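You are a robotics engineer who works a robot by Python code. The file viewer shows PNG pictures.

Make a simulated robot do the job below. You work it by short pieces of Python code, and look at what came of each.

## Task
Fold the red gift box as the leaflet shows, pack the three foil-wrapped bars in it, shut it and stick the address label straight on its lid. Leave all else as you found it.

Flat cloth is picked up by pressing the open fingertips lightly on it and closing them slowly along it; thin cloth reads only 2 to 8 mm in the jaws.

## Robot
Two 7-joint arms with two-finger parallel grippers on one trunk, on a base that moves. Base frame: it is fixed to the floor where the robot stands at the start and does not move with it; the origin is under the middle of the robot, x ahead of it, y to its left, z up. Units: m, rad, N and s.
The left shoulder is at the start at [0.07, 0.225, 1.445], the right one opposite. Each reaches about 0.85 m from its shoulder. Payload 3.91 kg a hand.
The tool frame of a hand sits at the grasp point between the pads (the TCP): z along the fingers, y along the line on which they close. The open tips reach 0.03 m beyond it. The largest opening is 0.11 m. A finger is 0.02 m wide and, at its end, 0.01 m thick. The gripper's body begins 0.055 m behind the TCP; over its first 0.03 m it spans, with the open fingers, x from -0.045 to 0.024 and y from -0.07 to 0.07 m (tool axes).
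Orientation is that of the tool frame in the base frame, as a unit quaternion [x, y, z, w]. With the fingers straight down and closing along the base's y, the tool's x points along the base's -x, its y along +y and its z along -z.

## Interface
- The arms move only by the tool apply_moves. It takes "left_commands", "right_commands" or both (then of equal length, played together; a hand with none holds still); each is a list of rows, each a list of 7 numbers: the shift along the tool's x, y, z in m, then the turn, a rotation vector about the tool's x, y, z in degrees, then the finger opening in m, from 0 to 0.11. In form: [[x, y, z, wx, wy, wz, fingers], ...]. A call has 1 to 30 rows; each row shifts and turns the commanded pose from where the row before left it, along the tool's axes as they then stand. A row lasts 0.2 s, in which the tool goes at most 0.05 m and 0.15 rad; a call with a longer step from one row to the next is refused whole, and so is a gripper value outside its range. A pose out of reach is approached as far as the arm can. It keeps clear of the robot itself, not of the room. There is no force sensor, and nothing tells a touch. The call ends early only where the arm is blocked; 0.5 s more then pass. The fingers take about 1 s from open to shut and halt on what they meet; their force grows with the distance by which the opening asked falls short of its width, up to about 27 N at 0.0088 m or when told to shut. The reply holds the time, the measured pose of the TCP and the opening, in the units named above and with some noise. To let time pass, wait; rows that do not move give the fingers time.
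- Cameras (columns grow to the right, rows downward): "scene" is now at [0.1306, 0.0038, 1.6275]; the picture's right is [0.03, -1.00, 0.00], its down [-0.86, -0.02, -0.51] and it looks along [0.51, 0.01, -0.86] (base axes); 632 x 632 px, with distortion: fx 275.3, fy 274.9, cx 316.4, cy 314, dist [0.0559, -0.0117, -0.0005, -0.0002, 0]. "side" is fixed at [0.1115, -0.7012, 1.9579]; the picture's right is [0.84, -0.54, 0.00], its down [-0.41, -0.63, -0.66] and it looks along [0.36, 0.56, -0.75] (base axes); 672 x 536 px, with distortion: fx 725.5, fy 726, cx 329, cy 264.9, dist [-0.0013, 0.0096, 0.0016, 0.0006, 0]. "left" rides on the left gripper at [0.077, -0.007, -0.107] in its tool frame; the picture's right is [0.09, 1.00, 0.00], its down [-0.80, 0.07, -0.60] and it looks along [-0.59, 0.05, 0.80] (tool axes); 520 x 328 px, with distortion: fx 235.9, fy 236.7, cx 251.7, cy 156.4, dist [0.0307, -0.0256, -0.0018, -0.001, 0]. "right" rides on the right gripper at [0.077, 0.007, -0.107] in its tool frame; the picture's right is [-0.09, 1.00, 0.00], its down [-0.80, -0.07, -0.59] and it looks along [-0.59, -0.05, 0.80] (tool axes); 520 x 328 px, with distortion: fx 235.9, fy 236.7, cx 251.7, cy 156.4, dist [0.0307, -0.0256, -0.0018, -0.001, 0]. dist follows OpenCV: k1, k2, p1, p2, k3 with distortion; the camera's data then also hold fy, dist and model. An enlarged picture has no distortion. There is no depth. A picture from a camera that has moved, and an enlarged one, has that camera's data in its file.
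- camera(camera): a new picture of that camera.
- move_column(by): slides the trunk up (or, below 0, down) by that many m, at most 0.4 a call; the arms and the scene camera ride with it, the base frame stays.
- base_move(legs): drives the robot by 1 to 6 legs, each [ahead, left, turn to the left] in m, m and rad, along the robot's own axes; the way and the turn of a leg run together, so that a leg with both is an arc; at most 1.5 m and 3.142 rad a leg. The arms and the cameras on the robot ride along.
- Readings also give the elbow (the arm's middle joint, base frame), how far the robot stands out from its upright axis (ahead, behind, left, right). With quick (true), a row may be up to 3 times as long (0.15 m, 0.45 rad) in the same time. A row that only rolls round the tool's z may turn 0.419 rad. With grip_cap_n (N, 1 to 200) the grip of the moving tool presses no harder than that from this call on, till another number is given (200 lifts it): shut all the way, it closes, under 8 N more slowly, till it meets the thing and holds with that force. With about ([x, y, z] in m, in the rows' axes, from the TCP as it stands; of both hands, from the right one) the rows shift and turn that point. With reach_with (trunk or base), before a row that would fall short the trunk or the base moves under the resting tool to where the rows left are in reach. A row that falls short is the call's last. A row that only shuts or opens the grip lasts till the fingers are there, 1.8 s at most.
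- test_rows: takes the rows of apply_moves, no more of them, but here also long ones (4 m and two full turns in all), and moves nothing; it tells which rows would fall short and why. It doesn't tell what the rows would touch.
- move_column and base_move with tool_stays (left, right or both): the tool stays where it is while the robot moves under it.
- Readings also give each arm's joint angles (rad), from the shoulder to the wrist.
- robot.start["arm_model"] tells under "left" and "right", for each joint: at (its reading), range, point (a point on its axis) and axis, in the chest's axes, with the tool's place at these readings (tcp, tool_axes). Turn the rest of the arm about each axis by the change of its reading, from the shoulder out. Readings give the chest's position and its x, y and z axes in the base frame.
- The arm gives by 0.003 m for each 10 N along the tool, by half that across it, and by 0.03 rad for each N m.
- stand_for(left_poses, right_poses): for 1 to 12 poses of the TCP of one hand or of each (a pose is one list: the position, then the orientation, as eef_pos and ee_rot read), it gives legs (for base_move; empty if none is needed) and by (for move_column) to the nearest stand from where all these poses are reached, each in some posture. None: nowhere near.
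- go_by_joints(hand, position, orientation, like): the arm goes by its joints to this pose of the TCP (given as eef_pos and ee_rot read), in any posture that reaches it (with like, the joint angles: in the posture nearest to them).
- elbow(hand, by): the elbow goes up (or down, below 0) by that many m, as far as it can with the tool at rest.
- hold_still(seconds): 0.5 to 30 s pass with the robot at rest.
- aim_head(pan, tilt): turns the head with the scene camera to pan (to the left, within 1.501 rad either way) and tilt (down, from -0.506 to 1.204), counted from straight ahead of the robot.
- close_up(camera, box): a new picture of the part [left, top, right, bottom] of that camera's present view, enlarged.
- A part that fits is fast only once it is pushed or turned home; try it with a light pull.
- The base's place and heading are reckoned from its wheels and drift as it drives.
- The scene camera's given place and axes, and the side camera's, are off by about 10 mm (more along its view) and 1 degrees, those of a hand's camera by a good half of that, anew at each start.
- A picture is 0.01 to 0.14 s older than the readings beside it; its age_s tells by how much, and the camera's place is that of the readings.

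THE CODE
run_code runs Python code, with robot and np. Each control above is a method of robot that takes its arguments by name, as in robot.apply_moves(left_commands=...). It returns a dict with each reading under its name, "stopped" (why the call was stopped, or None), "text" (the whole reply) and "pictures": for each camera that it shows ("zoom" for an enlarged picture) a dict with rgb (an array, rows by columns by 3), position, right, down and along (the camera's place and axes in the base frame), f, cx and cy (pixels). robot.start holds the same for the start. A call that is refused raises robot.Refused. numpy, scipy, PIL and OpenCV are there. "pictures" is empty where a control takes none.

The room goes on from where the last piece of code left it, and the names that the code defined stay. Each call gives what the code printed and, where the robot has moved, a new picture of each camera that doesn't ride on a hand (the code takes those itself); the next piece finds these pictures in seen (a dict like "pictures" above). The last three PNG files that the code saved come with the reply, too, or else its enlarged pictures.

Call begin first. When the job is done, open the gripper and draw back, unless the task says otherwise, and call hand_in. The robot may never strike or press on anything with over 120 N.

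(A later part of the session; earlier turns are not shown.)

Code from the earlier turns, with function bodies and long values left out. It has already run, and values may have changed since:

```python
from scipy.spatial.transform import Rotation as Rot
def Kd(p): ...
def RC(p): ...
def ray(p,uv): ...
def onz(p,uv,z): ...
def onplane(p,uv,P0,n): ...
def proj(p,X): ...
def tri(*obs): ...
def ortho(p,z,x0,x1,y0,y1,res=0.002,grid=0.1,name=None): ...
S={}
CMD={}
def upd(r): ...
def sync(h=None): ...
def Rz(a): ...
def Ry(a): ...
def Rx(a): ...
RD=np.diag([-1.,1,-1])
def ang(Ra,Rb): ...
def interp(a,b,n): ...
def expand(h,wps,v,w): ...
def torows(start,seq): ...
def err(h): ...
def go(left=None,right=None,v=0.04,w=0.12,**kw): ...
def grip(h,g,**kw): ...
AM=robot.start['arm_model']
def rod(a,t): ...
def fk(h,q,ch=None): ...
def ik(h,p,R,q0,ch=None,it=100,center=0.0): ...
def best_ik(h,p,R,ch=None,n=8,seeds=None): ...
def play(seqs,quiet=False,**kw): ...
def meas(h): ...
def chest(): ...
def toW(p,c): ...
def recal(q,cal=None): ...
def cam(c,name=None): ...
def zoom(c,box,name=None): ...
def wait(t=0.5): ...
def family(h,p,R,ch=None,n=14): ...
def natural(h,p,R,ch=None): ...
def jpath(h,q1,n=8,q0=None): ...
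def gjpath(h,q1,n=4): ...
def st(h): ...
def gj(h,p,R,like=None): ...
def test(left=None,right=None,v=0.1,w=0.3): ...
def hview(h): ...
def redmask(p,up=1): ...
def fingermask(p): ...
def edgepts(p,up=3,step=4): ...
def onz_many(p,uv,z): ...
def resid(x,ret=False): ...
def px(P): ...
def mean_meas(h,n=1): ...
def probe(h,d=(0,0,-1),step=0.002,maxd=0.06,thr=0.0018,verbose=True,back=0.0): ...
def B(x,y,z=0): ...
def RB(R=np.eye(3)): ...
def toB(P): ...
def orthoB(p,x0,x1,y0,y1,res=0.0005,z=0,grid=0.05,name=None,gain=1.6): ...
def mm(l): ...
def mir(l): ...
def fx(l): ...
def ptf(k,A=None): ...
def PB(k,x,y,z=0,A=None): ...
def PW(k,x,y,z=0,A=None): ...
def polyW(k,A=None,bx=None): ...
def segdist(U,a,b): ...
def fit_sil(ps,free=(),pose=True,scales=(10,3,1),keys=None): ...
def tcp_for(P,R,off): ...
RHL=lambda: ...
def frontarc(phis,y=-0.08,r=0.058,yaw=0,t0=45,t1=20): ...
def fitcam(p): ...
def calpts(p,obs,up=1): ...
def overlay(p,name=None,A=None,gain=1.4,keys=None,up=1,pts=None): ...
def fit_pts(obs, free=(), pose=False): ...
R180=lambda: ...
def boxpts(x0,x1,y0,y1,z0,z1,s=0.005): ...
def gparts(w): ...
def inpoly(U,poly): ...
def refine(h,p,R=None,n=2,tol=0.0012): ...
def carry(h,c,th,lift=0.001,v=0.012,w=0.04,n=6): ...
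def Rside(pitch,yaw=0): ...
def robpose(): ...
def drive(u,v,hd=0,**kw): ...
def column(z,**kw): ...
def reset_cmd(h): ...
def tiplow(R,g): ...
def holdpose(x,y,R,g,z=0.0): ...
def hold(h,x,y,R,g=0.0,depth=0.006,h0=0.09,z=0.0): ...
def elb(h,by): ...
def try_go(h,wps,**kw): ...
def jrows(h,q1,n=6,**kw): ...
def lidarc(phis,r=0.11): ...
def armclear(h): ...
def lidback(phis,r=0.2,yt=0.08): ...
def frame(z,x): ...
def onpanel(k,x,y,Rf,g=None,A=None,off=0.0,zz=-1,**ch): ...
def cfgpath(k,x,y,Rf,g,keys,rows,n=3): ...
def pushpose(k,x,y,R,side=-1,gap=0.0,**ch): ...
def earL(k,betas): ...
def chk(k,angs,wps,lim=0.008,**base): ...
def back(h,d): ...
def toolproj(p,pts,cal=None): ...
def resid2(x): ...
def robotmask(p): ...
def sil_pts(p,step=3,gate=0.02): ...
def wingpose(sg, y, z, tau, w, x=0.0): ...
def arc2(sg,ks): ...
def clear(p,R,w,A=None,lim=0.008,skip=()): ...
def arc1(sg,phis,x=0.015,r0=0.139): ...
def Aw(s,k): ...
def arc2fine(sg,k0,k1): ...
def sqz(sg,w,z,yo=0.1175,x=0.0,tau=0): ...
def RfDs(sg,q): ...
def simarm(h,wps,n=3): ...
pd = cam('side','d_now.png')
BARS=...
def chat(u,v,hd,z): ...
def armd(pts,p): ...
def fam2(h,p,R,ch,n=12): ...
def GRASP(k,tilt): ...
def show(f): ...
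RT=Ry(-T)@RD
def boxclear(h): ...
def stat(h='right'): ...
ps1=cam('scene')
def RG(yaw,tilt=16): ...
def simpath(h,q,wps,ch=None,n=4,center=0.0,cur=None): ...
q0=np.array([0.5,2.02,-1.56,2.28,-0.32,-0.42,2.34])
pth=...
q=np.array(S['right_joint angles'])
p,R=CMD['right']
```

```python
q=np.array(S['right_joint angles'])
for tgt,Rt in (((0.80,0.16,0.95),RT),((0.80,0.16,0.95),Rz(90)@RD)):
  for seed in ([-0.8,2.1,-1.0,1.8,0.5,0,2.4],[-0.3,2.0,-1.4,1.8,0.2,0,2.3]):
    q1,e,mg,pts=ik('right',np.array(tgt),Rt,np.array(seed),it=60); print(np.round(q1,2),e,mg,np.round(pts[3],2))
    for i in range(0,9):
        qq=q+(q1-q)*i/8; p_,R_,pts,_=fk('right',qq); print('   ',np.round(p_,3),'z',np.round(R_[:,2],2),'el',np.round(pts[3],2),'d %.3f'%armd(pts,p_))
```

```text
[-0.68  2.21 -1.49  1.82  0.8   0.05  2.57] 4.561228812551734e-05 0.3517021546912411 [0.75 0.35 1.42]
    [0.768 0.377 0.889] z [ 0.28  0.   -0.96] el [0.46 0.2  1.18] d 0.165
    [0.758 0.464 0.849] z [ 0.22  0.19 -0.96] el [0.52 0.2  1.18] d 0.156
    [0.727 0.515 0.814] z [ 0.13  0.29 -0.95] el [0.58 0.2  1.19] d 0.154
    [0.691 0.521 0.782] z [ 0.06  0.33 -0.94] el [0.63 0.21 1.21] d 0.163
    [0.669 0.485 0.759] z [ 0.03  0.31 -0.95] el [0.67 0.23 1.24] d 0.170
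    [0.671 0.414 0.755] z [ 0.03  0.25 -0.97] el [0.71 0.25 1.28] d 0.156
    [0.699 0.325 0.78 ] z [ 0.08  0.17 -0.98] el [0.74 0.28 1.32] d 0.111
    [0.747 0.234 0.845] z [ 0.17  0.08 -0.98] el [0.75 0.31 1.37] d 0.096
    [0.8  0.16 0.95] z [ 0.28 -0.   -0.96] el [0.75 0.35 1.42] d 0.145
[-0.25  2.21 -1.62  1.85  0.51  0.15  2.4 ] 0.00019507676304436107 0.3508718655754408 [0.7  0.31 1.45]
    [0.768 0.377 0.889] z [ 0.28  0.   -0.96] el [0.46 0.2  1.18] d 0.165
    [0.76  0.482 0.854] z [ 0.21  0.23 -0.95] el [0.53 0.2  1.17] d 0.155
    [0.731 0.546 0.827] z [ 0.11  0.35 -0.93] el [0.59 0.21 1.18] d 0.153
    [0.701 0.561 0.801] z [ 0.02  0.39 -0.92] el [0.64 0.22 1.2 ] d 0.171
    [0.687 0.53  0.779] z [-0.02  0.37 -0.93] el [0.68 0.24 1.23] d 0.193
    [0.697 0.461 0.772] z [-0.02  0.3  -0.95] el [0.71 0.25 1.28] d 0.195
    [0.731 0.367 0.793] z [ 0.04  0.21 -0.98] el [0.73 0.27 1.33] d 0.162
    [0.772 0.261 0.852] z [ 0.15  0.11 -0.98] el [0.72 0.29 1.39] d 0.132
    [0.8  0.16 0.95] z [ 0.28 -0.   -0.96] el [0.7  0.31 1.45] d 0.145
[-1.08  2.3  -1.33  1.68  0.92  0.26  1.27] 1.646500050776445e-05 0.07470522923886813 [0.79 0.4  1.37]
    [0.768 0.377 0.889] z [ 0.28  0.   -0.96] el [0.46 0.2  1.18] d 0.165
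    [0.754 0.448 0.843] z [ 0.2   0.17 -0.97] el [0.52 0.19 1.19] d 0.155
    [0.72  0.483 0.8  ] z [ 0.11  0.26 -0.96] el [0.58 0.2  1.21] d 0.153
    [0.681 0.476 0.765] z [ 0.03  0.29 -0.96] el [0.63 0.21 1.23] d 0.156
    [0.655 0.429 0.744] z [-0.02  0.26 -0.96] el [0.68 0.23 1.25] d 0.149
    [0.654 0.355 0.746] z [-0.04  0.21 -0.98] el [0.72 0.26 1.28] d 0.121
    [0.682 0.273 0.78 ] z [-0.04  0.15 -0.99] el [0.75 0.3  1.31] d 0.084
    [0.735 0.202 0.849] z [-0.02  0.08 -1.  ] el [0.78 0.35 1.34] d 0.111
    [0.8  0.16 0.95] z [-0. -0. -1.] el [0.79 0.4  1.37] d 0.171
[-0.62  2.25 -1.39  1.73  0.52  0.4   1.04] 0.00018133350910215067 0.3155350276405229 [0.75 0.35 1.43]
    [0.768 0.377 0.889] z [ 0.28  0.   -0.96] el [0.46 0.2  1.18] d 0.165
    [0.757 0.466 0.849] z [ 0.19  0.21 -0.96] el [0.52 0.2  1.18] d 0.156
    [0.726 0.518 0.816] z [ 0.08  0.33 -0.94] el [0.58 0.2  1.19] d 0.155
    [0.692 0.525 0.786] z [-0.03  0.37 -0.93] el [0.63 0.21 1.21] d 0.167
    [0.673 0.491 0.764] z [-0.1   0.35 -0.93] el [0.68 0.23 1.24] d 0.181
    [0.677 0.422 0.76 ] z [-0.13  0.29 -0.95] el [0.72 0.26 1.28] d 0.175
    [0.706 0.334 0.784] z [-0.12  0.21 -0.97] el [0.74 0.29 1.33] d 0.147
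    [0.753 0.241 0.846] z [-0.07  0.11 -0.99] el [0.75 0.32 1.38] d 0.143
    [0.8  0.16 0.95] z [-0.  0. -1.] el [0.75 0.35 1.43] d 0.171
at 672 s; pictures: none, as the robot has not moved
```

```python
def Jac(h,q,ch):
    pc,Rc,pts,axs=fk(h,q,ch); return np.vstack([np.cross(axs,pc-pts).T,0.3*axs.T]),pc,Rc,pts
def iku(h,p,R,q,ch,it=8):
    for i in range(it):
        J,pc,Rc,pts=Jac(h,q,ch); e=np.r_[p-pc,0.3*Rot.from_matrix(R@Rc.T).as_rotvec()]
        if np.linalg.norm(e)<2e-4: break
        dq=J.T@np.linalg.solve(J@J.T+1e-5*np.eye(6),e); n=np.abs(dq).max()
        q=q+dq*min(1,0.3/n)
    return q,np.linalg.norm(e),pts
def swiv(pts):
    s,e,w=pts[1],pts[3],pts[5]; a=(w-s)/np.linalg.norm(w-s); d=np.array([0,0,-1.])+a[2]*a; d/=np.linalg.norm(d); r=np.cross(a,[0,0,1.]); r/=np.linalg.norm(r)
    return np.degrees(np.arctan2((e-s)@r,(e-s)@d))
def selfmotion(h,p,R,q,ch=None,step=0.12,n=40):
    ch=ch or chest(); rg=AM[h]['rg']; q,e,pts=iku(h,np.array(p),R,np.array(q,float),ch,40); out=[(q,pts)]
    for sg in (1,-1):
        qq=q.copy(); prev=None; lst=[]
        for i in range(n):
            J=Jac(h,qq,ch)[0]; nv=np.linalg.svd(J)[2][-1]
            if prev is None: nv=nv*sg*np.sign(nv[0]+1e-9)
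            elif nv@prev<0: nv=-nv
            prev=nv; qq,e,pts=iku(h,np.array(p),R,qq+step*nv,ch)
            if np.any(qq<rg[:,0]) or np.any(qq>rg[:,1]): break
            lst.append((qq,pts))
        out=out+lst if sg==1 else lst[::-1]+out
    return out
def showsm(h,p,R,q,ch=None,k=4):
    o=selfmotion(h,p,R,q,ch); print(np.round(p,3),len(o))
    idx=sorted(set(list(range(0,len(o),k))+[len(o)-1]))
    for i in idx:
        qq,pts=o[i]; print('   sw %4.0f d %.3f'%(swiv(pts),armd(pts,np.array(p))),np.round(qq,2),np.round(pts[3],2))
ch=chat(0.33,0.605,40,1.34)
showsm('right',(0.835,0.18,0.787),RG(180,10),[0.5,1.3,-1.5,1.4,-0.3,0,-0.8],ch)
showsm('right',(0.876,0.09,0.787),RG(86,16),[0.5,1.3,-1.5,1.0,-0.5,0,0.6],ch)
showsm('right',(0.791,0.08,0.787),RG(84,10),[0.5,1.3,-1.5,1.0,-0.5,0,0.6],ch)
showsm('right',(0.77,0.38,0.87),RG(180,10),[0.5,1.3,-1.5,2.0,-0.5,-0.4,-0.8],ch)
showsm('right',(0.67,0.52,0.87),RG(180,10),[0.5,1.1,-1.5,2.3,-0.5,-0.8,-0.4],ch)
showsm('right',(0.69,0.70,0.787),RG(180,10),[1.08,0.63,-1.9,1.85,-1.16,-0.81,0.33],ch)
```

```text
[0.835 0.18  0.787] 26
   sw  176 d 0.157 [-1.15  1.57 -0.39  1.34  0.1   0.12 -0.85] [0.72 0.25 1.32]
   sw  176 d 0.157 [-0.81  1.57 -0.73  1.34  0.1   0.12 -0.85] [0.72 0.25 1.32]
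   sw  176 d 0.157 [-0.47  1.57 -1.07  1.34  0.1   0.12 -0.85] [0.72 0.25 1.32]
   sw  176 d 0.157 [-0.13  1.57 -1.41  1.34  0.1   0.12 -0.85] [0.72 0.25 1.32]
   sw  176 d 0.157 [ 0.21  1.57 -1.75  1.34  0.1   0.12 -0.85] [0.72 0.25 1.32]
   sw  176 d 0.157 [ 0.54  1.57 -2.09  1.34  0.1   0.12 -0.85] [0.72 0.25 1.32]
   sw  176 d 0.157 [ 0.88  1.57 -2.43  1.34  0.1   0.12 -0.85] [0.72 0.25 1.32]
   sw  176 d 0.157 [ 0.97  1.57 -2.51  1.34  0.1   0.12 -0.85] [0.72 0.25 1.32]
[0.876 0.09  0.787] 51
   sw   27 d 0.106 [-0.19  0.47  1.2   0.92 -0.22 -1.17 -1.79] [0.6  0.33 1.08]
   sw   41 d 0.093 [-0.28  0.55  1.12  0.87 -0.5  -1.1  -1.44] [0.6  0.31 1.1 ]
   sw   58 d 0.097 [-0.36  0.66  0.97  0.79 -0.73 -0.96 -1.11] [0.6  0.28 1.12]
   sw   79 d 0.116 [-0.44  0.79  0.75  0.73 -0.87 -0.76 -0.81] [0.62 0.26 1.15]
   sw  100 d 0.142 [-0.49  0.93  0.48  0.7  -0.92 -0.52 -0.54] [0.64 0.24 1.18]
   sw  119 d 0.166 [-0.51  1.05  0.17  0.71 -0.9  -0.28 -0.28] [0.66 0.24 1.2 ]
   sw  136 d 0.187 [-0.5   1.17 -0.15  0.75 -0.83 -0.08 -0.04] [0.68 0.24 1.23]
   sw  150 d 0.202 [-0.41  1.28 -0.5   0.8  -0.71  0.08  0.18] [0.69 0.24 1.24]
   sw  160 d 0.210 [-0.23  1.34 -0.87  0.84 -0.6   0.17  0.35] [0.71 0.25 1.26]
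   sw  167 d 0.215 [ 0.    1.38 -1.25  0.86 -0.51  0.23  0.49] [0.72 0.26 1.26]
   sw  173 d 0.218 [ 0.27  1.39 -1.63  0.88 -0.42  0.27  0.6 ] [0.73 0.26 1.27]
   sw  179 d 0.220 [ 0.53  1.38 -2.    0.9  -0.33  0.3   0.71] [0.74 0.27 1.27]
   sw -175 d 0.221 [ 0.78  1.35 -2.37  0.91 -0.22  0.32  0.84] [0.75 0.28 1.27]
   sw -171 d 0.222 [ 0.88  1.33 -2.56  0.92 -0.15  0.33  0.92] [0.76 0.29 1.27]
[0.791 0.08  0.787] 27
   sw  170 d 0.157 [-1.14  1.38 -0.21  1.12 -0.32  0.21  0.51] [0.68 0.22 1.3 ]
   sw  179 d 0.156 [-0.93  1.46 -0.58  1.13 -0.18  0.24  0.66] [0.7  0.23 1.3 ]
   sw -178 d 0.156 [-0.63  1.49 -0.94  1.13 -0.12  0.25  0.72] [0.71 0.24 1.3 ]
   sw -175 d 0.156 [-0.32  1.51 -1.3   1.13 -0.08  0.25  0.77] [0.72 0.24 1.3 ]
   sw -173 d 0.156 [ 0.    1.51 -1.65  1.13 -0.05  0.25  0.8 ] [0.72 0.25 1.3 ]
   sw -171 d 0.155 [ 0.32  1.5  -2.01  1.13 -0.02  0.25  0.84] [0.72 0.25 1.3 ]
   sw -168 d 0.154 [ 0.63  1.49 -2.37  1.13  0.03  0.25  0.89] [0.73 0.25 1.3 ]
   sw -166 d 0.154 [ 0.78  1.47 -2.55  1.13  0.07  0.25  0.92] [0.73 0.26 1.3 ]
[0.77 0.38 0.87] 40
   sw -167 d 0.231 [-1.13  2.29 -0.55  2.11  0.26 -0.41 -0.33] [0.82 0.41 1.41]
   sw  175 d 0.231 [-0.85  2.05 -0.63  2.11  0.05 -0.39 -0.51] [0.78 0.33 1.41]
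   sw  163 d 0.231 [-0.5   1.89 -0.84  2.11 -0.11 -0.39 -0.63] [0.75 0.29 1.4 ]
   sw  156 d 0.231 [-0.13  1.82 -1.12  2.11 -0.2  -0.4  -0.71] [0.73 0.26 1.4 ]
   sw  150 d 0.231 [ 0.23  1.8  -1.42  2.11 -0.27 -0.41 -0.76] [0.71 0.24 1.39]
   sw  145 d 0.231 [ 0.59  1.8  -1.72  2.11 -0.33 -0.42 -0.81] [0.7  0.23 1.38]
   sw  140 d 0.230 [ 0.95  1.83 -2.02  2.1  -0.4  -0.43 -0.87] [0.68 0.21 1.37]
   sw  132 d 0.229 [ 1.31  1.91 -2.3   2.1  -0.49 -0.46 -0.95] [0.65 0.2  1.35]
   sw  119 d 0.213 [ 1.66  2.07 -2.49  2.09 -0.64 -0.51 -1.08] [0.6  0.18 1.31]
   sw  100 d 0.185 [ 1.93  2.32 -2.55  2.07 -0.85 -0.61 -1.25] [0.54 0.19 1.25]
   sw   84 d 0.166 [ 2.1   2.53 -2.51  2.05 -1.   -0.7  -1.4 ] [0.49 0.21 1.2 ]
[0.67 0.52 0.87] 53
   sw    8 d 0.314 [-0.94 -0.11  0.08  2.31  0.28 -1.21 -2.84] [0.33 0.35 1.15]
   sw   16 d 0.284 [-0.96  0.03  0.11  2.32  0.   -1.22 -2.47] [0.36 0.31 1.15]
   sw   25 d 0.255 [-0.97  0.17  0.15  2.31 -0.27 -1.21 -2.11] [0.39 0.28 1.16]
   sw   35 d 0.226 [-0.95  0.34  0.16  2.31 -0.52 -1.19 -1.74] [0.43 0.26 1.16]
   sw   48 d 0.196 [-0.92  0.56  0.12  2.3  -0.71 -1.15 -1.36] [0.49 0.23 1.17]
   sw   65 d 0.181 [-0.87  0.83  0.02  2.29 -0.79 -1.08 -1.01] [0.56 0.21 1.19]
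   sw   82 d 0.204 [-0.73  1.11 -0.19  2.29 -0.79 -1.01 -0.72] [0.64 0.22 1.22]
   sw   94 d 0.236 [-0.48  1.29 -0.5   2.29 -0.75 -0.96 -0.55] [0.69 0.24 1.25]
   sw  100 d 0.256 [-0.16  1.36 -0.84  2.3  -0.72 -0.94 -0.47] [0.72 0.25 1.26]
   sw  104 d 0.269 [ 0.16  1.39 -1.19  2.3  -0.7  -0.92 -0.41] [0.73 0.26 1.27]
   sw  108 d 0.280 [ 0.49  1.4  -1.53  2.3  -0.68 -0.91 -0.37] [0.74 0.27 1.28]
   sw  111 d 0.291 [ 0.82  1.38 -1.88  2.3  -0.66 -0.9  -0.32] [0.76 0.28 1.28]
   sw  116 d 0.305 [ 1.14  1.34 -2.22  2.3  -0.63 -0.88 -0.26] [0.77 0.3  1.29]
   sw  124 d 0.326 [ 1.44  1.23 -2.56  2.3  -0.58 -0.85 -0.16] [0.79 0.33 1.31]
[0.69  0.7   0.787] 49
   sw   -6 d 0.287 [-0.31  0.04 -0.44  1.72  0.87 -1.23 -2.86] [0.47 0.42 1.05]
   sw    4 d 0.248 [-0.3   0.19 -0.5   1.75  0.61 -1.3  -2.5 ] [0.5  0.39 1.05]
   sw   12 d 0.223 [-0.28  0.29 -0.52  1.77  0.3  -1.33 -2.15] [0.53 0.38 1.06]
   sw   17 d 0.207 [-0.25  0.36 -0.51  1.78 -0.03 -1.34 -1.81] [0.55 0.37 1.06]
   sw   23 d 0.198 [-0.19  0.42 -0.53  1.77 -0.36 -1.32 -1.47] [0.57 0.36 1.06]
   sw   31 d 0.197 [-0.1   0.49 -0.58  1.75 -0.66 -1.29 -1.12] [0.61 0.37 1.07]
   sw   41 d 0.210 [ 0.05  0.56 -0.73  1.71 -0.9  -1.22 -0.78] [0.65 0.38 1.08]
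   sw   55 d 0.240 [ 0.26  0.64 -0.97  1.69 -1.02 -1.11 -0.48] [0.69 0.4  1.1 ]
   sw   69 d 0.284 [ 0.5   0.69 -1.28  1.69 -1.05 -0.97 -0.24] [0.74 0.42 1.13]
   sw   84 d 0.336 [ 0.76  0.68 -1.6   1.69 -1.02 -0.84 -0.05] [0.77 0.45 1.16]
   sw   99 d 0.386 [ 1.01  0.62 -1.93  1.71 -0.95 -0.71  0.14] [0.79 0.49 1.2 ]
   sw  116 d 0.425 [ 1.23  0.49 -2.24  1.72 -0.84 -0.58  0.33] [0.8  0.54 1.24]
   sw  133 d 0.445 [ 1.41  0.29 -2.52  1.74 -0.69 -0.45  0.54] [0.79 0.6  1.28]
at 672 s; pictures: none, as the robot has not moved
```

```python
column(1.34); drive(0.33,0.605,40)
print(meas('right')[0])
go(right=[(np.array([0.74,0.40,0.90]),Rz(60)@RD),(np.array([0.70,0.42,0.88]),RG(120,8))]); stat()
w_=(np.array([0.655,0.50,0.875]),RG(180,14)); print(clear(w_[0],w_[1],0.07,lim=0.04))
go(right=[(np.array([0.665,0.43,0.875]),RG(180,14)),w_]); stat()
elb('right',0.10); stat()
```

```text
column None 1.3403
drive None (array([0.3303, 0.6044, 0.    ]), np.float64(40.049749879644544))
[0.7879 0.3783 0.9369]
right pos [0.7006 0.4204 0.8811] err mm [0.6 0.4 1.1] deg [-0.1 -0.   0.1] w 0.07 t 679.5
right [-1.06  0.81  0.44  2.23 -1.18 -0.86  0.13] elbow [0.5469 0.1983 1.2246] chest z 1.3398
   leaflet 0.195 box 0.158
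{'f-:F': 24, 'f-:eFR': 25, 'f-:oR': 24, 'f-:sR': 21, 'f-:iR': 21}
right pos [0.6563 0.5023 0.8773] err mm [1.3 2.3 2.3] deg [-0.1  0.2 -0. ] w 0.07 t 682.2
right [-1.12  0.14  0.06  2.37  0.13 -1.07 -2.45] elbow [0.3584 0.2815 1.1921] chest z 1.3406
   leaflet 0.277 box 0.188
None
right [-0.51  1.44 -0.71  2.36 -0.27 -1.03 -0.77] elbow [0.7068 0.2443 1.2881] chest z 1.3406
[1.  2.4 0.3] [-0.1  0.1 -0. ]
right [-0.51  1.44 -0.71  2.36 -0.27 -1.03 -0.77] elbow [0.7068 0.2443 1.2881] chest z 1.3406
   leaflet 0.25 box 0.187
at 685 s; pictures: scene, side
```

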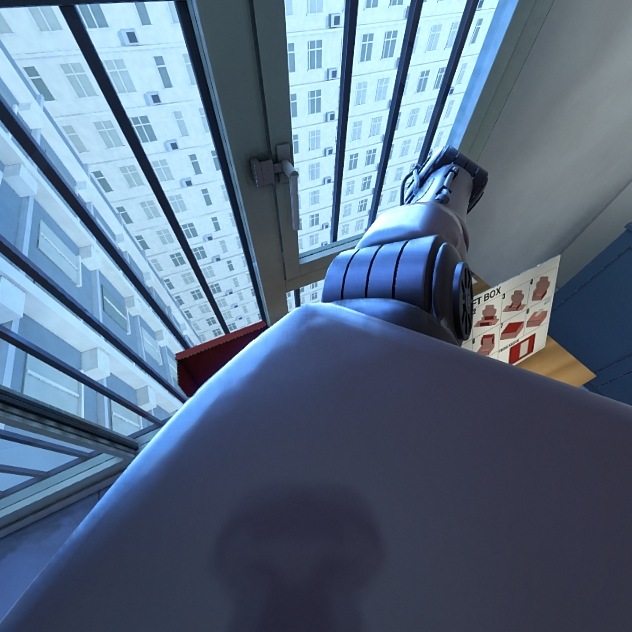

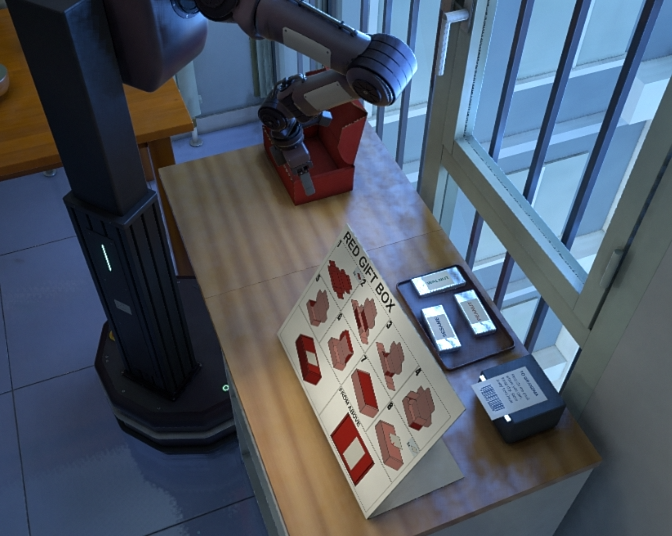

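```python
pb0=cam('right'); overlay(pb0,'a.png',up=2,gain=1.3)
for w_ in [(np.array([0.67,0.42,0.875]),RG(180,14)),(np.array([0.76,0.35,0.875]),RG(180,12)),(np.array([0.82,0.26,0.875]),RG(180,12)),(np.array([0.825,0.18,0.875]),RG(180,12))]:
    go(right=[w_],quiet=True); stat()
    if armclear('right')<0.12: break
pt0=cam('right'); 
def barpts(k,z=0.77):
    c,a=BARS[k]; return np.array([np.r_[c[:2],z]+Rz(a)@np.array([sx*0.0535,sy*0.0225,0]) for sx in(-1,1) for sy in(-1,1)])
overlay(pt0,'b.png',up=2,gain=1.0,keys=[],pts=np.vstack([barpts(k) for k in BARS]))
```

```text
right [-0.66  1.75 -0.88  2.33  0.19 -0.79 -0.89] elbow [0.7473 0.2706 1.3643] chest z 1.3406
   leaflet 0.222 box 0.209
right [-0.6   1.96 -0.94  2.12  0.14 -0.39 -0.69] elbow [0.7596 0.3051 1.4153] chest z 1.3407
   leaflet 0.194 box 0.217
right [-0.62  1.98 -1.04  1.84  0.26 -0.1  -0.66] elbow [0.7624 0.3024 1.4188] chest z 1.3397
   leaflet 0.176 box 0.292
right [-0.64  1.9  -1.18  1.62  0.41  0.04 -0.67] elbow [0.7568 0.2916 1.3997] chest z 1.3397
   leaflet 0.162 box 0.367
at 691 s; pictures: scene, side, a.png, b.png
```

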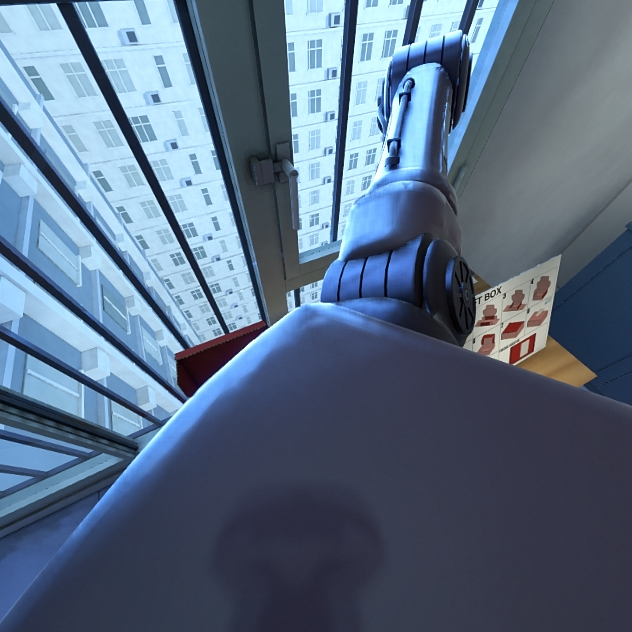

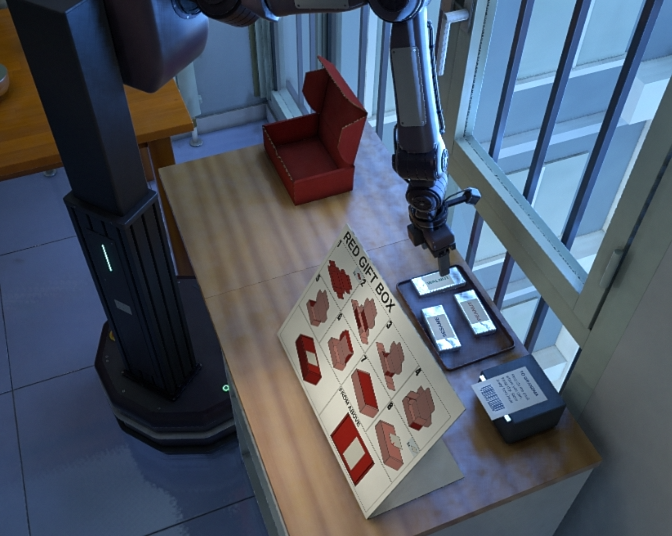

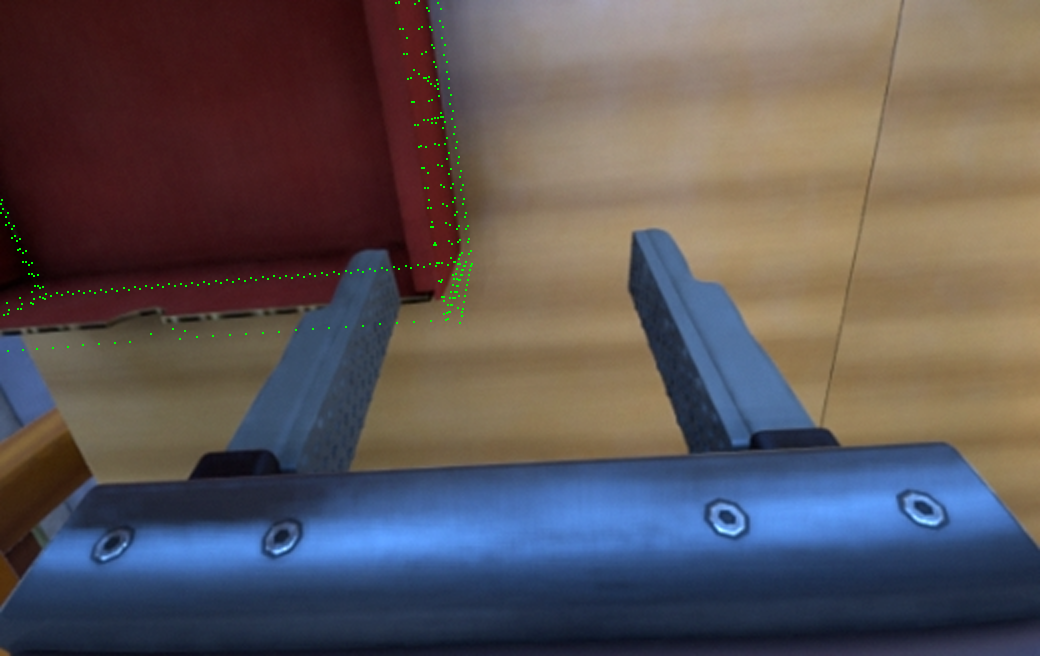

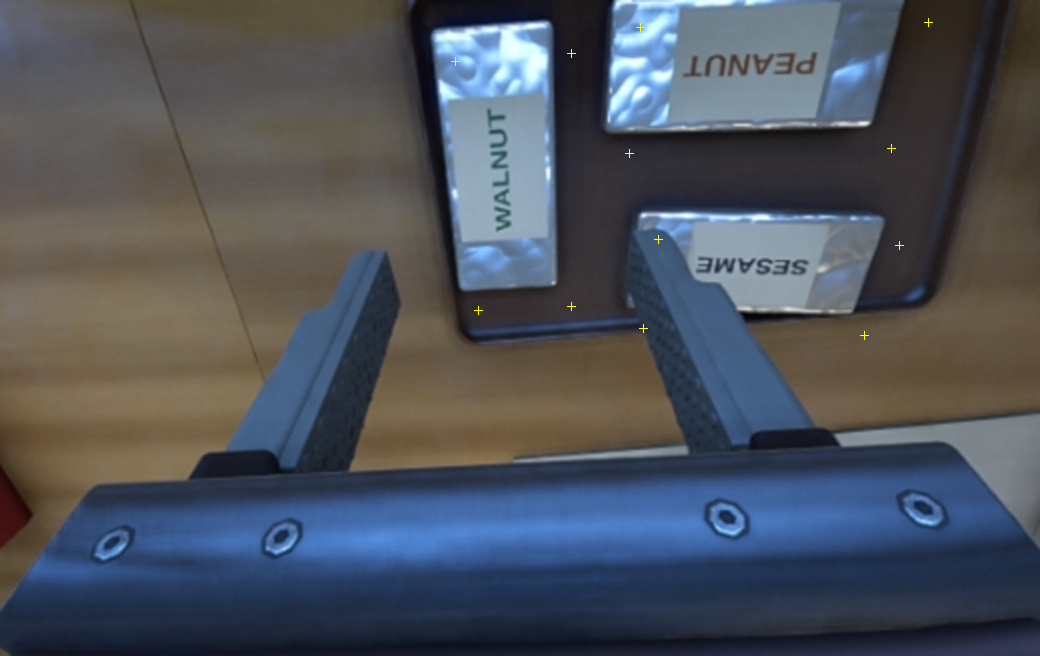

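```python
go(right=[(np.array([0.845,0.215,0.845]),RG(180,12),0.09)],quiet=True); stat()
pt1=cam('right'); overlay(pt1,'a.png',up=2,gain=1.3,keys=[])
go(right=[(np.array([0.845,0.14,0.845]),RG(180,12))],quiet=True); stat()
pt2=cam('right'); overlay(pt2,'b.png',up=2,gain=1.3,keys=[])
go(right=[(np.array([0.845,0.29,0.835]),RG(180,12))],quiet=True); stat()
pt3=cam('right'); overlay(pt3,'c.png',up=2,gain=1.3,keys=[])
```

```text
right [-0.62  1.83 -1.02  1.6   0.22  0.02 -0.71] elbow [0.7515 0.2817 1.3819] chest z 1.3397
   leaflet 0.178 box 0.327
right [-0.65  1.74 -1.13  1.37  0.37  0.17 -0.69] elbow [0.7403 0.2663 1.362 ] chest z 1.3397
   leaflet 0.17 box 0.401
right [-0.63  1.81 -0.82  1.72  0.03 -0.12 -0.72] elbow [0.7549 0.2837 1.3823] chest z 1.3422
   leaflet 0.205 box 0.254
at 695 s; pictures: scene, side, a.png, b.png, c.png
```

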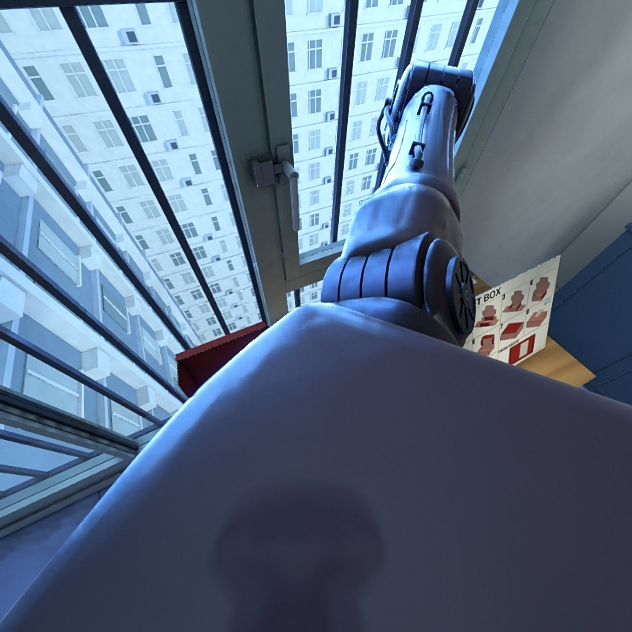

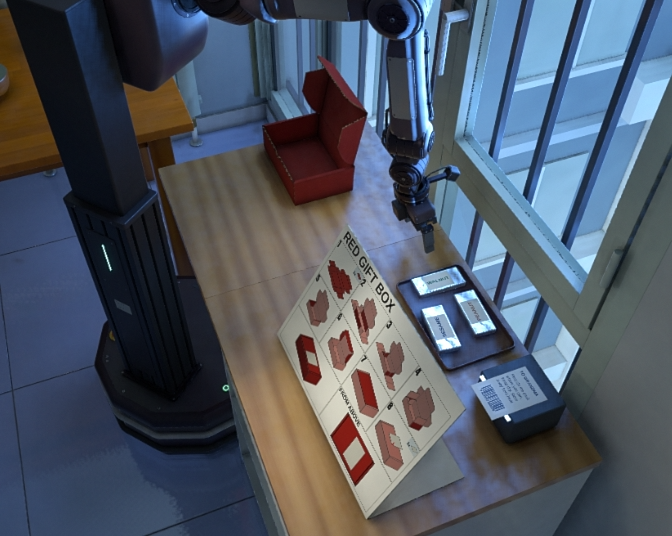

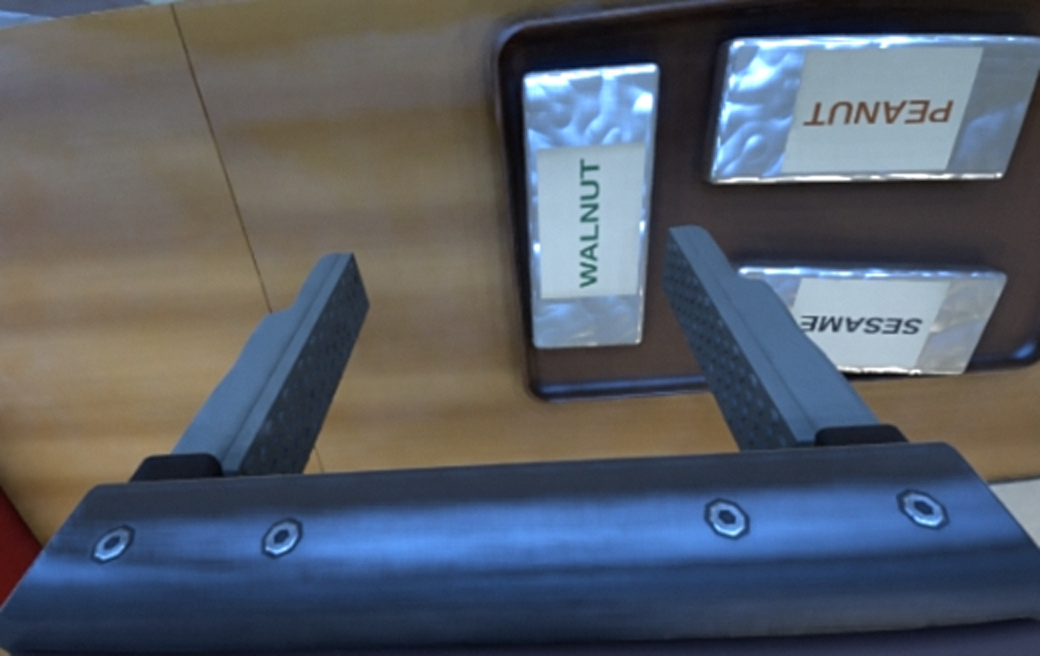

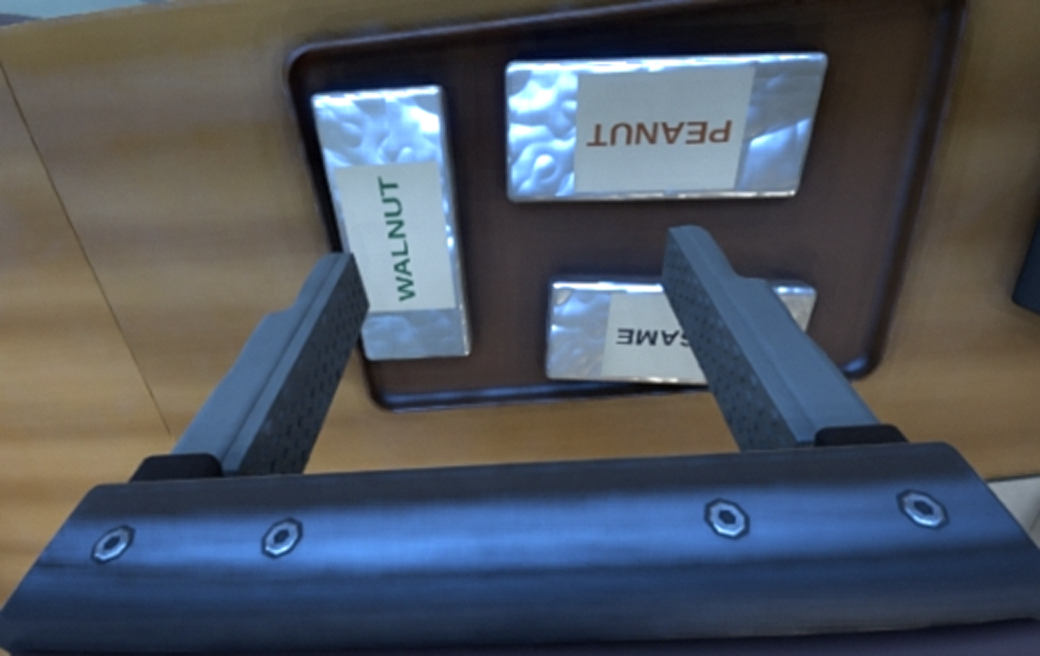

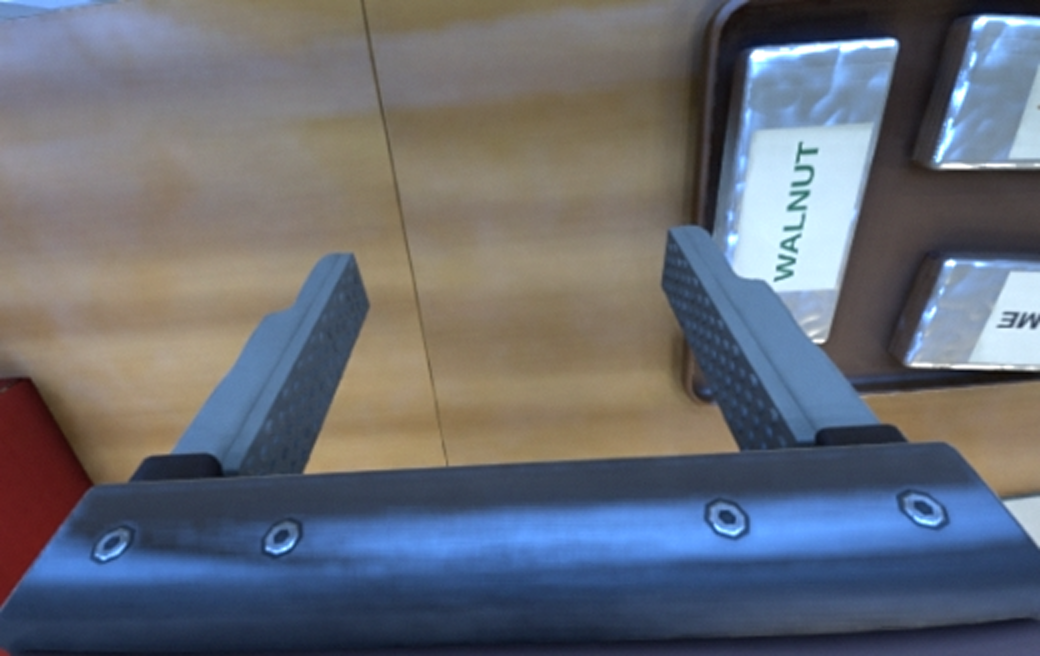

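```python
def u2(x,y): return ((x+.5)/2-.5,(y+.5)/2-.5)
def T3(*o): 
    X,r=tri(*[(p,u2(*uv)) for p,uv in o]); return np.round(X,4),r
print('W label far-left',T3((pt1,(537,150)),(pt2,(335,168)),(pt3,(756,130))))
print('W label far-right',T3((pt1,(644,143)),(pt2,(439,162)),(pt3,(872,123))))
print('W label near-right',T3((pt1,(636,294)),(pt2,(455,308)),(pt3,(835,289))))
print('W far-left',T3((pt1,(523,74)),(pt2,(312,95)),(pt3,(749,48))))
print('W far-right',T3((pt1,(659,63)),(pt2,(441,85)),(pt3,(899,38))))
print('W near-right',T3((pt1,(641,344)),(pt2,(467,355)),(pt3,(826,343))))
print('W near-left',T3((pt1,(534,347)),(pt2,(365,359))))
print('P near-left',T3((pt1,(714,182)),(pt2,(509,200)),(pt3,(932,167))))
print('P far-left',T3((pt1,(731,38)),(pt2,(506,61)),(pt3,(972,15))))
print('P near-right',T3((pt1,(1003,177)),(pt2,(796,195))))
print('P lab',T3((pt1,(984,48)),(pt2,(755,68))),T3((pt1,(946,170)),(pt2,(735,189))),T3((pt1,(783,173)),(pt2,(574,191))))
print('S far-left',T3((pt1,(742,267)),(pt2,(552,282)),(pt3,(945,259))))
print('S far-right',T3((pt1,(1007,272)),(pt2,(817,287))))
print('S near-left',T3((pt2,(548,377)),(pt3,(906,365))))
print('rim far-left corner',T3((pt1,(506,30)),(pt2,(298,55)),(pt3,(722,8))))
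print('rim near-left corner',T3((pt1,(540,397)),(pt2,(381,406))))
for p,n in ((pt1,'a.png'),(pt2,'b.png')):
    ortho(p,0.771,0.74,0.95,-0.03,0.26,res=0.0003,grid=0.05,name=n)
```

```text
W label far-left (array([0.884 , 0.2057, 0.7689]), [0.0003, 0.0006, 0.0007])
W label far-right (array([0.8828, 0.1667, 0.7669]), [0.0003, 0.0007, 0.0008])
W label near-right (array([0.824 , 0.1682, 0.7692]), [0.0005, 0.0005, 0.0009])
W far-left (array([0.9088, 0.2093, 0.7647]), [0.0002, 0.0007, 0.0009])
W far-right (array([0.908 , 0.1624, 0.765 ]), [0.0003, 0.0009, 0.0012])
W near-right (array([0.7998, 0.1658, 0.7681]), [0.0006, 0.0008, 0.0011])
W near-left (array([0.8024, 0.2119, 0.7691]), [0.0001, 0.0001])
P near-left (array([0.8665, 0.1412, 0.7661]), [0.0009, 0.0008, 0.001])
P far-left (array([0.9133, 0.1387, 0.7633]), [0.0004, 0.001, 0.0013])
P near-right (array([0.8597, 0.0327, 0.7652]), [0.0, 0.0])
P lab (array([0.9042, 0.0546, 0.7669]), [0.0002, 0.0002]) (array([0.8641, 0.0561, 0.7662]), [0.0001, 0.0001]) (array([0.8687, 0.1167, 0.7686]), [0.0004, 0.0004])
S far-left (array([0.8311, 0.126 , 0.7652]), [0.0008, 0.0006, 0.0009])
S far-right (array([0.8205, 0.0172, 0.7643]), [0.0001, 0.0001])
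S near-left (array([0.7853, 0.1303, 0.767 ]), [0.0005, 0.0005])
rim far-left corner (array([0.9225, 0.2148, 0.7543]), [0.0012, 0.0007, 0.0018])
rim near-left corner (array([0.7747, 0.2107, 0.767 ]), [0.0002, 0.0002])
at 695 s; pictures: a.png, b.png
```

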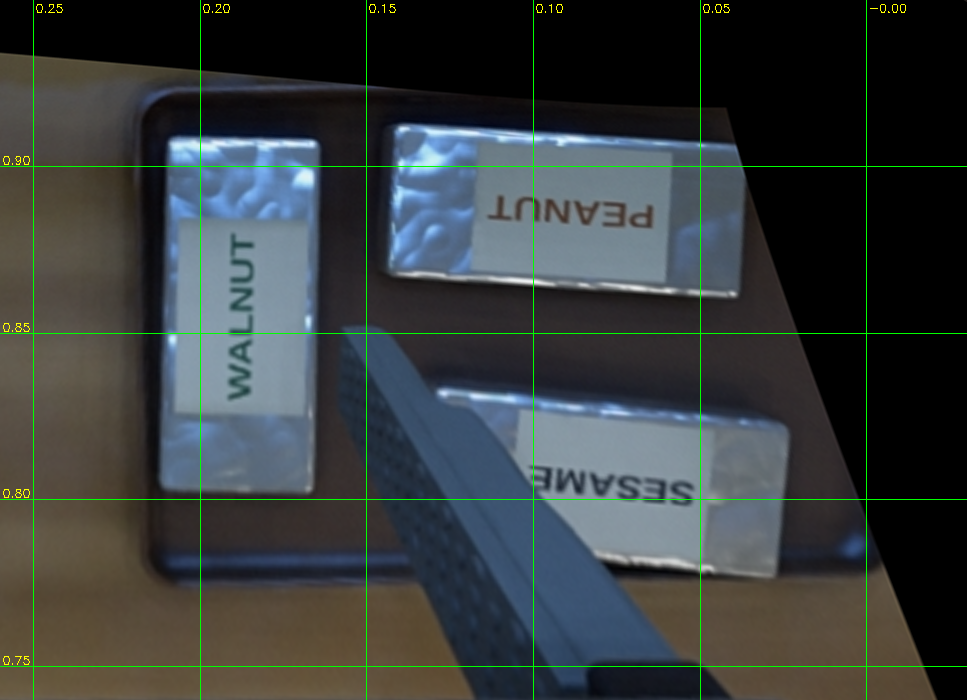

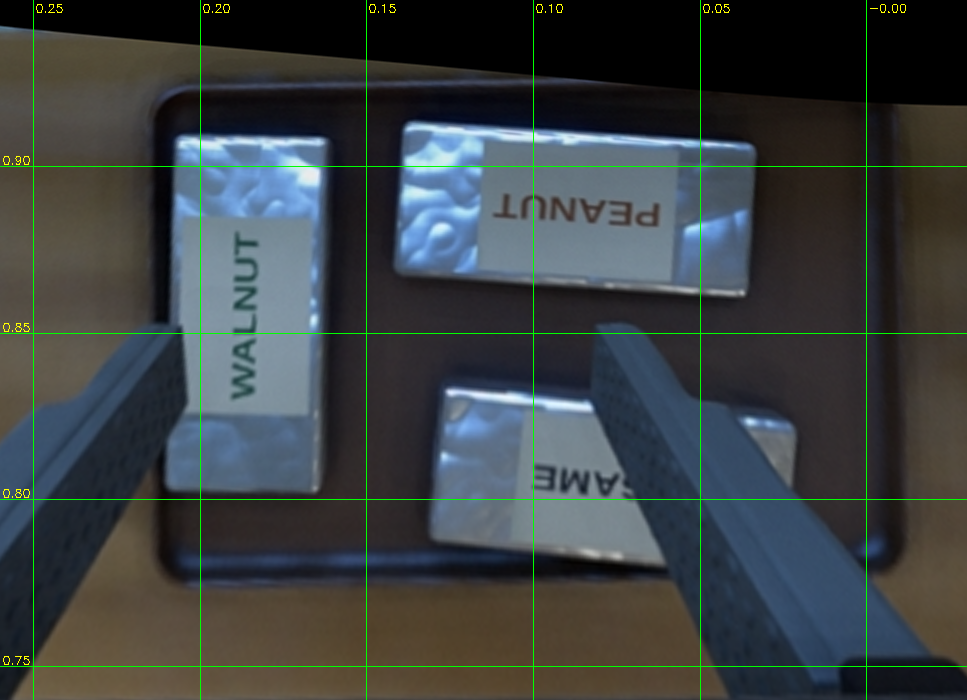

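```python
za=zoom('side',[410,290,520,378],'a.png')
zb=zoom('right',[330,0,520,190],'b.png')
```

```text
at 695 s; pictures: a.png, b.png
```

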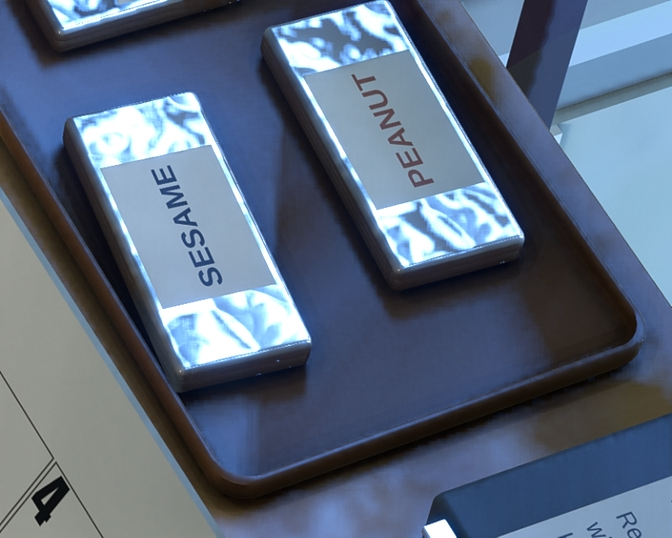

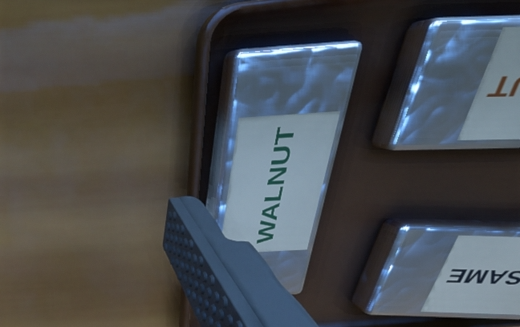

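```python
seam={'1':(pt1,[(175,5),(222,170),(265,305)]),'2':(pt2,[(2,64),(80,255),(168,430)]),'3':(pt3,[(363,0),(400,220),(446,463)])}
for z in (0.745,0.748,0.7505,0.753):
    print(z,[np.round(np.polyval(np.polyfit(*np.array([onz(p,u2(*uv),z)[:2] for uv in L]).T,1),0.84),4) for p,L in seam.values()])
for p,n in ((pt1,'a.png'),(pt2,'b.png'),(pt3,'c.png')):
    q=dict(p); q['rgb']=np.clip(p['rgb'].astype(float)*2.2,0,255).astype(np.uint8)
    ortho(q,0.763,0.84,0.935,0.13,0.24,res=0.00015,grid=0.01,name=n)
```

```text
0.745 [np.float64(0.3396), np.float64(0.3417), np.float64(0.3367)]
0.748 [np.float64(0.3377), np.float64(0.3387), np.float64(0.3359)]
0.7505 [np.float64(0.3362), np.float64(0.3362), np.float64(0.3353)]
0.753 [np.float64(0.3347), np.float64(0.3337), np.float64(0.3346)]
at 695 s; pictures: a.png, b.png, c.png
```

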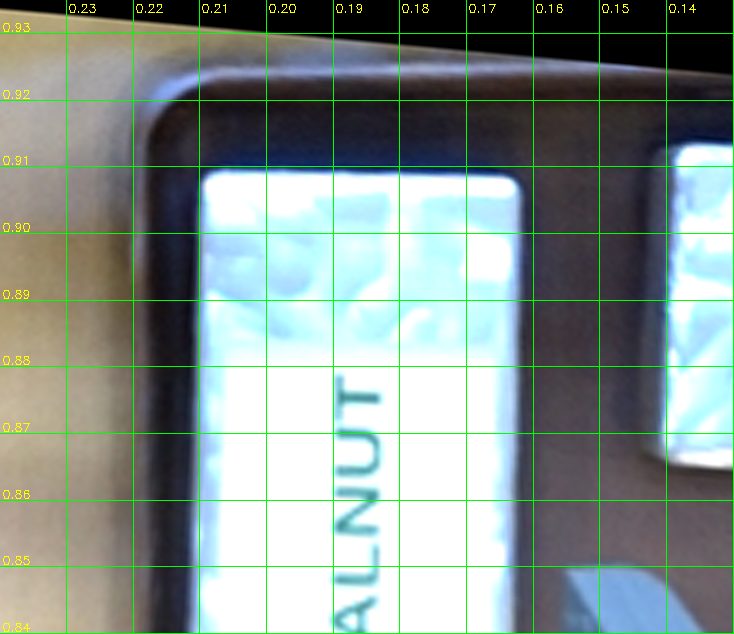

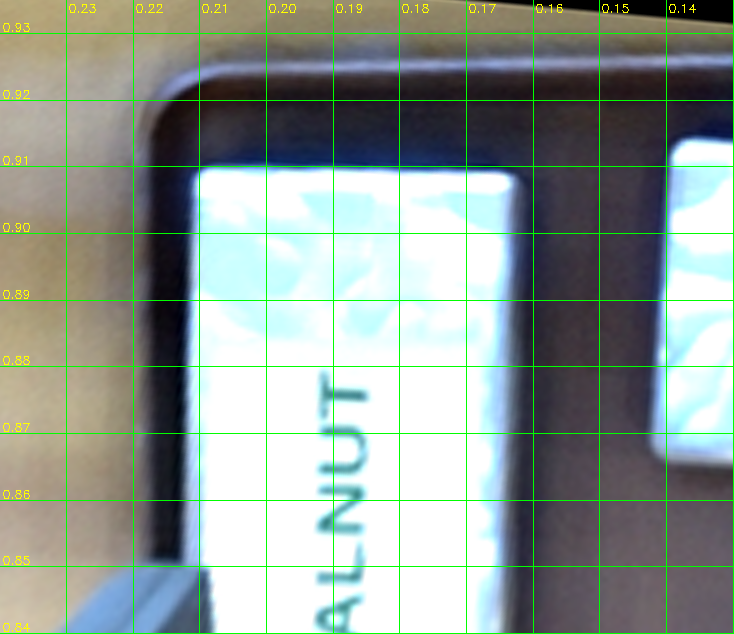

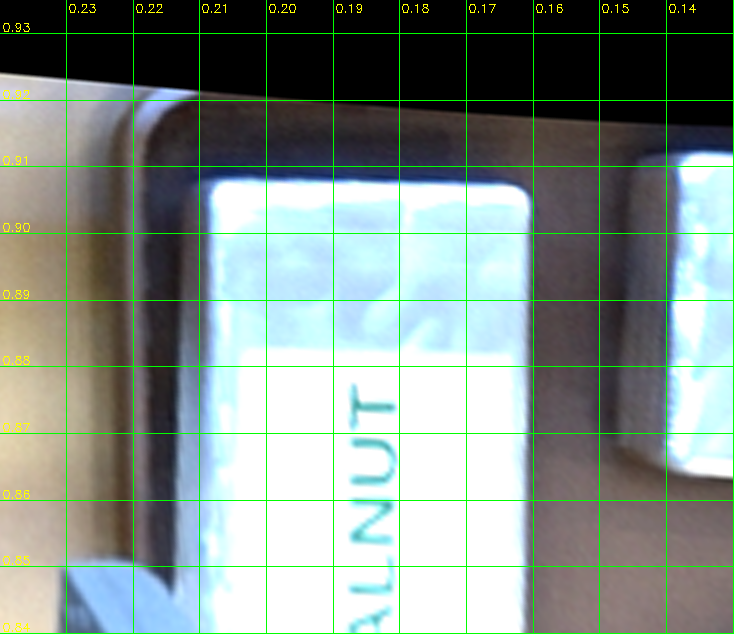

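```python
def tip2tcp(u,v,zlow,R):
    # lowest fingertip corner at zlow, tip centre over (u,v)
    dz=0.01*abs(R[2,0]); return np.array([u,v,zlow+dz])-0.03*R[:,2]
RW=RG(178.5,12)
p1=tip2tcp(0.848,0.1875,0.7647,RW)
go(right=[(p1+[0,0.03,0.05],RW,0.062),(p1+[0,0,0.02],RW)],quiet=True); refine('right',p1+[0,0,0.02])
off=CMD['right'][0]-(p1+[0,0,0.02]); print(off)
pw=cam('right'); overlay(pw,'a.png',up=2,gain=1.3,keys=[],pts=np.array([[0.848,0.1875+s*0.031,0.7647] for s in(-1,1)]+[[0.883,0.2057,0.769],[0.8828,0.1667,0.769]]))
stat()
```

```text
right refined [-0.1 -0.5  1.1]
[-0.0011 -0.0003 -0.0007]
right [-0.67  1.69 -0.96  1.45  0.21  0.06 -0.75] elbow [0.7364 0.2637 1.3509] chest z 1.3422
   leaflet 0.163 box 0.347
at 698 s; pictures: scene, side, a.png
```

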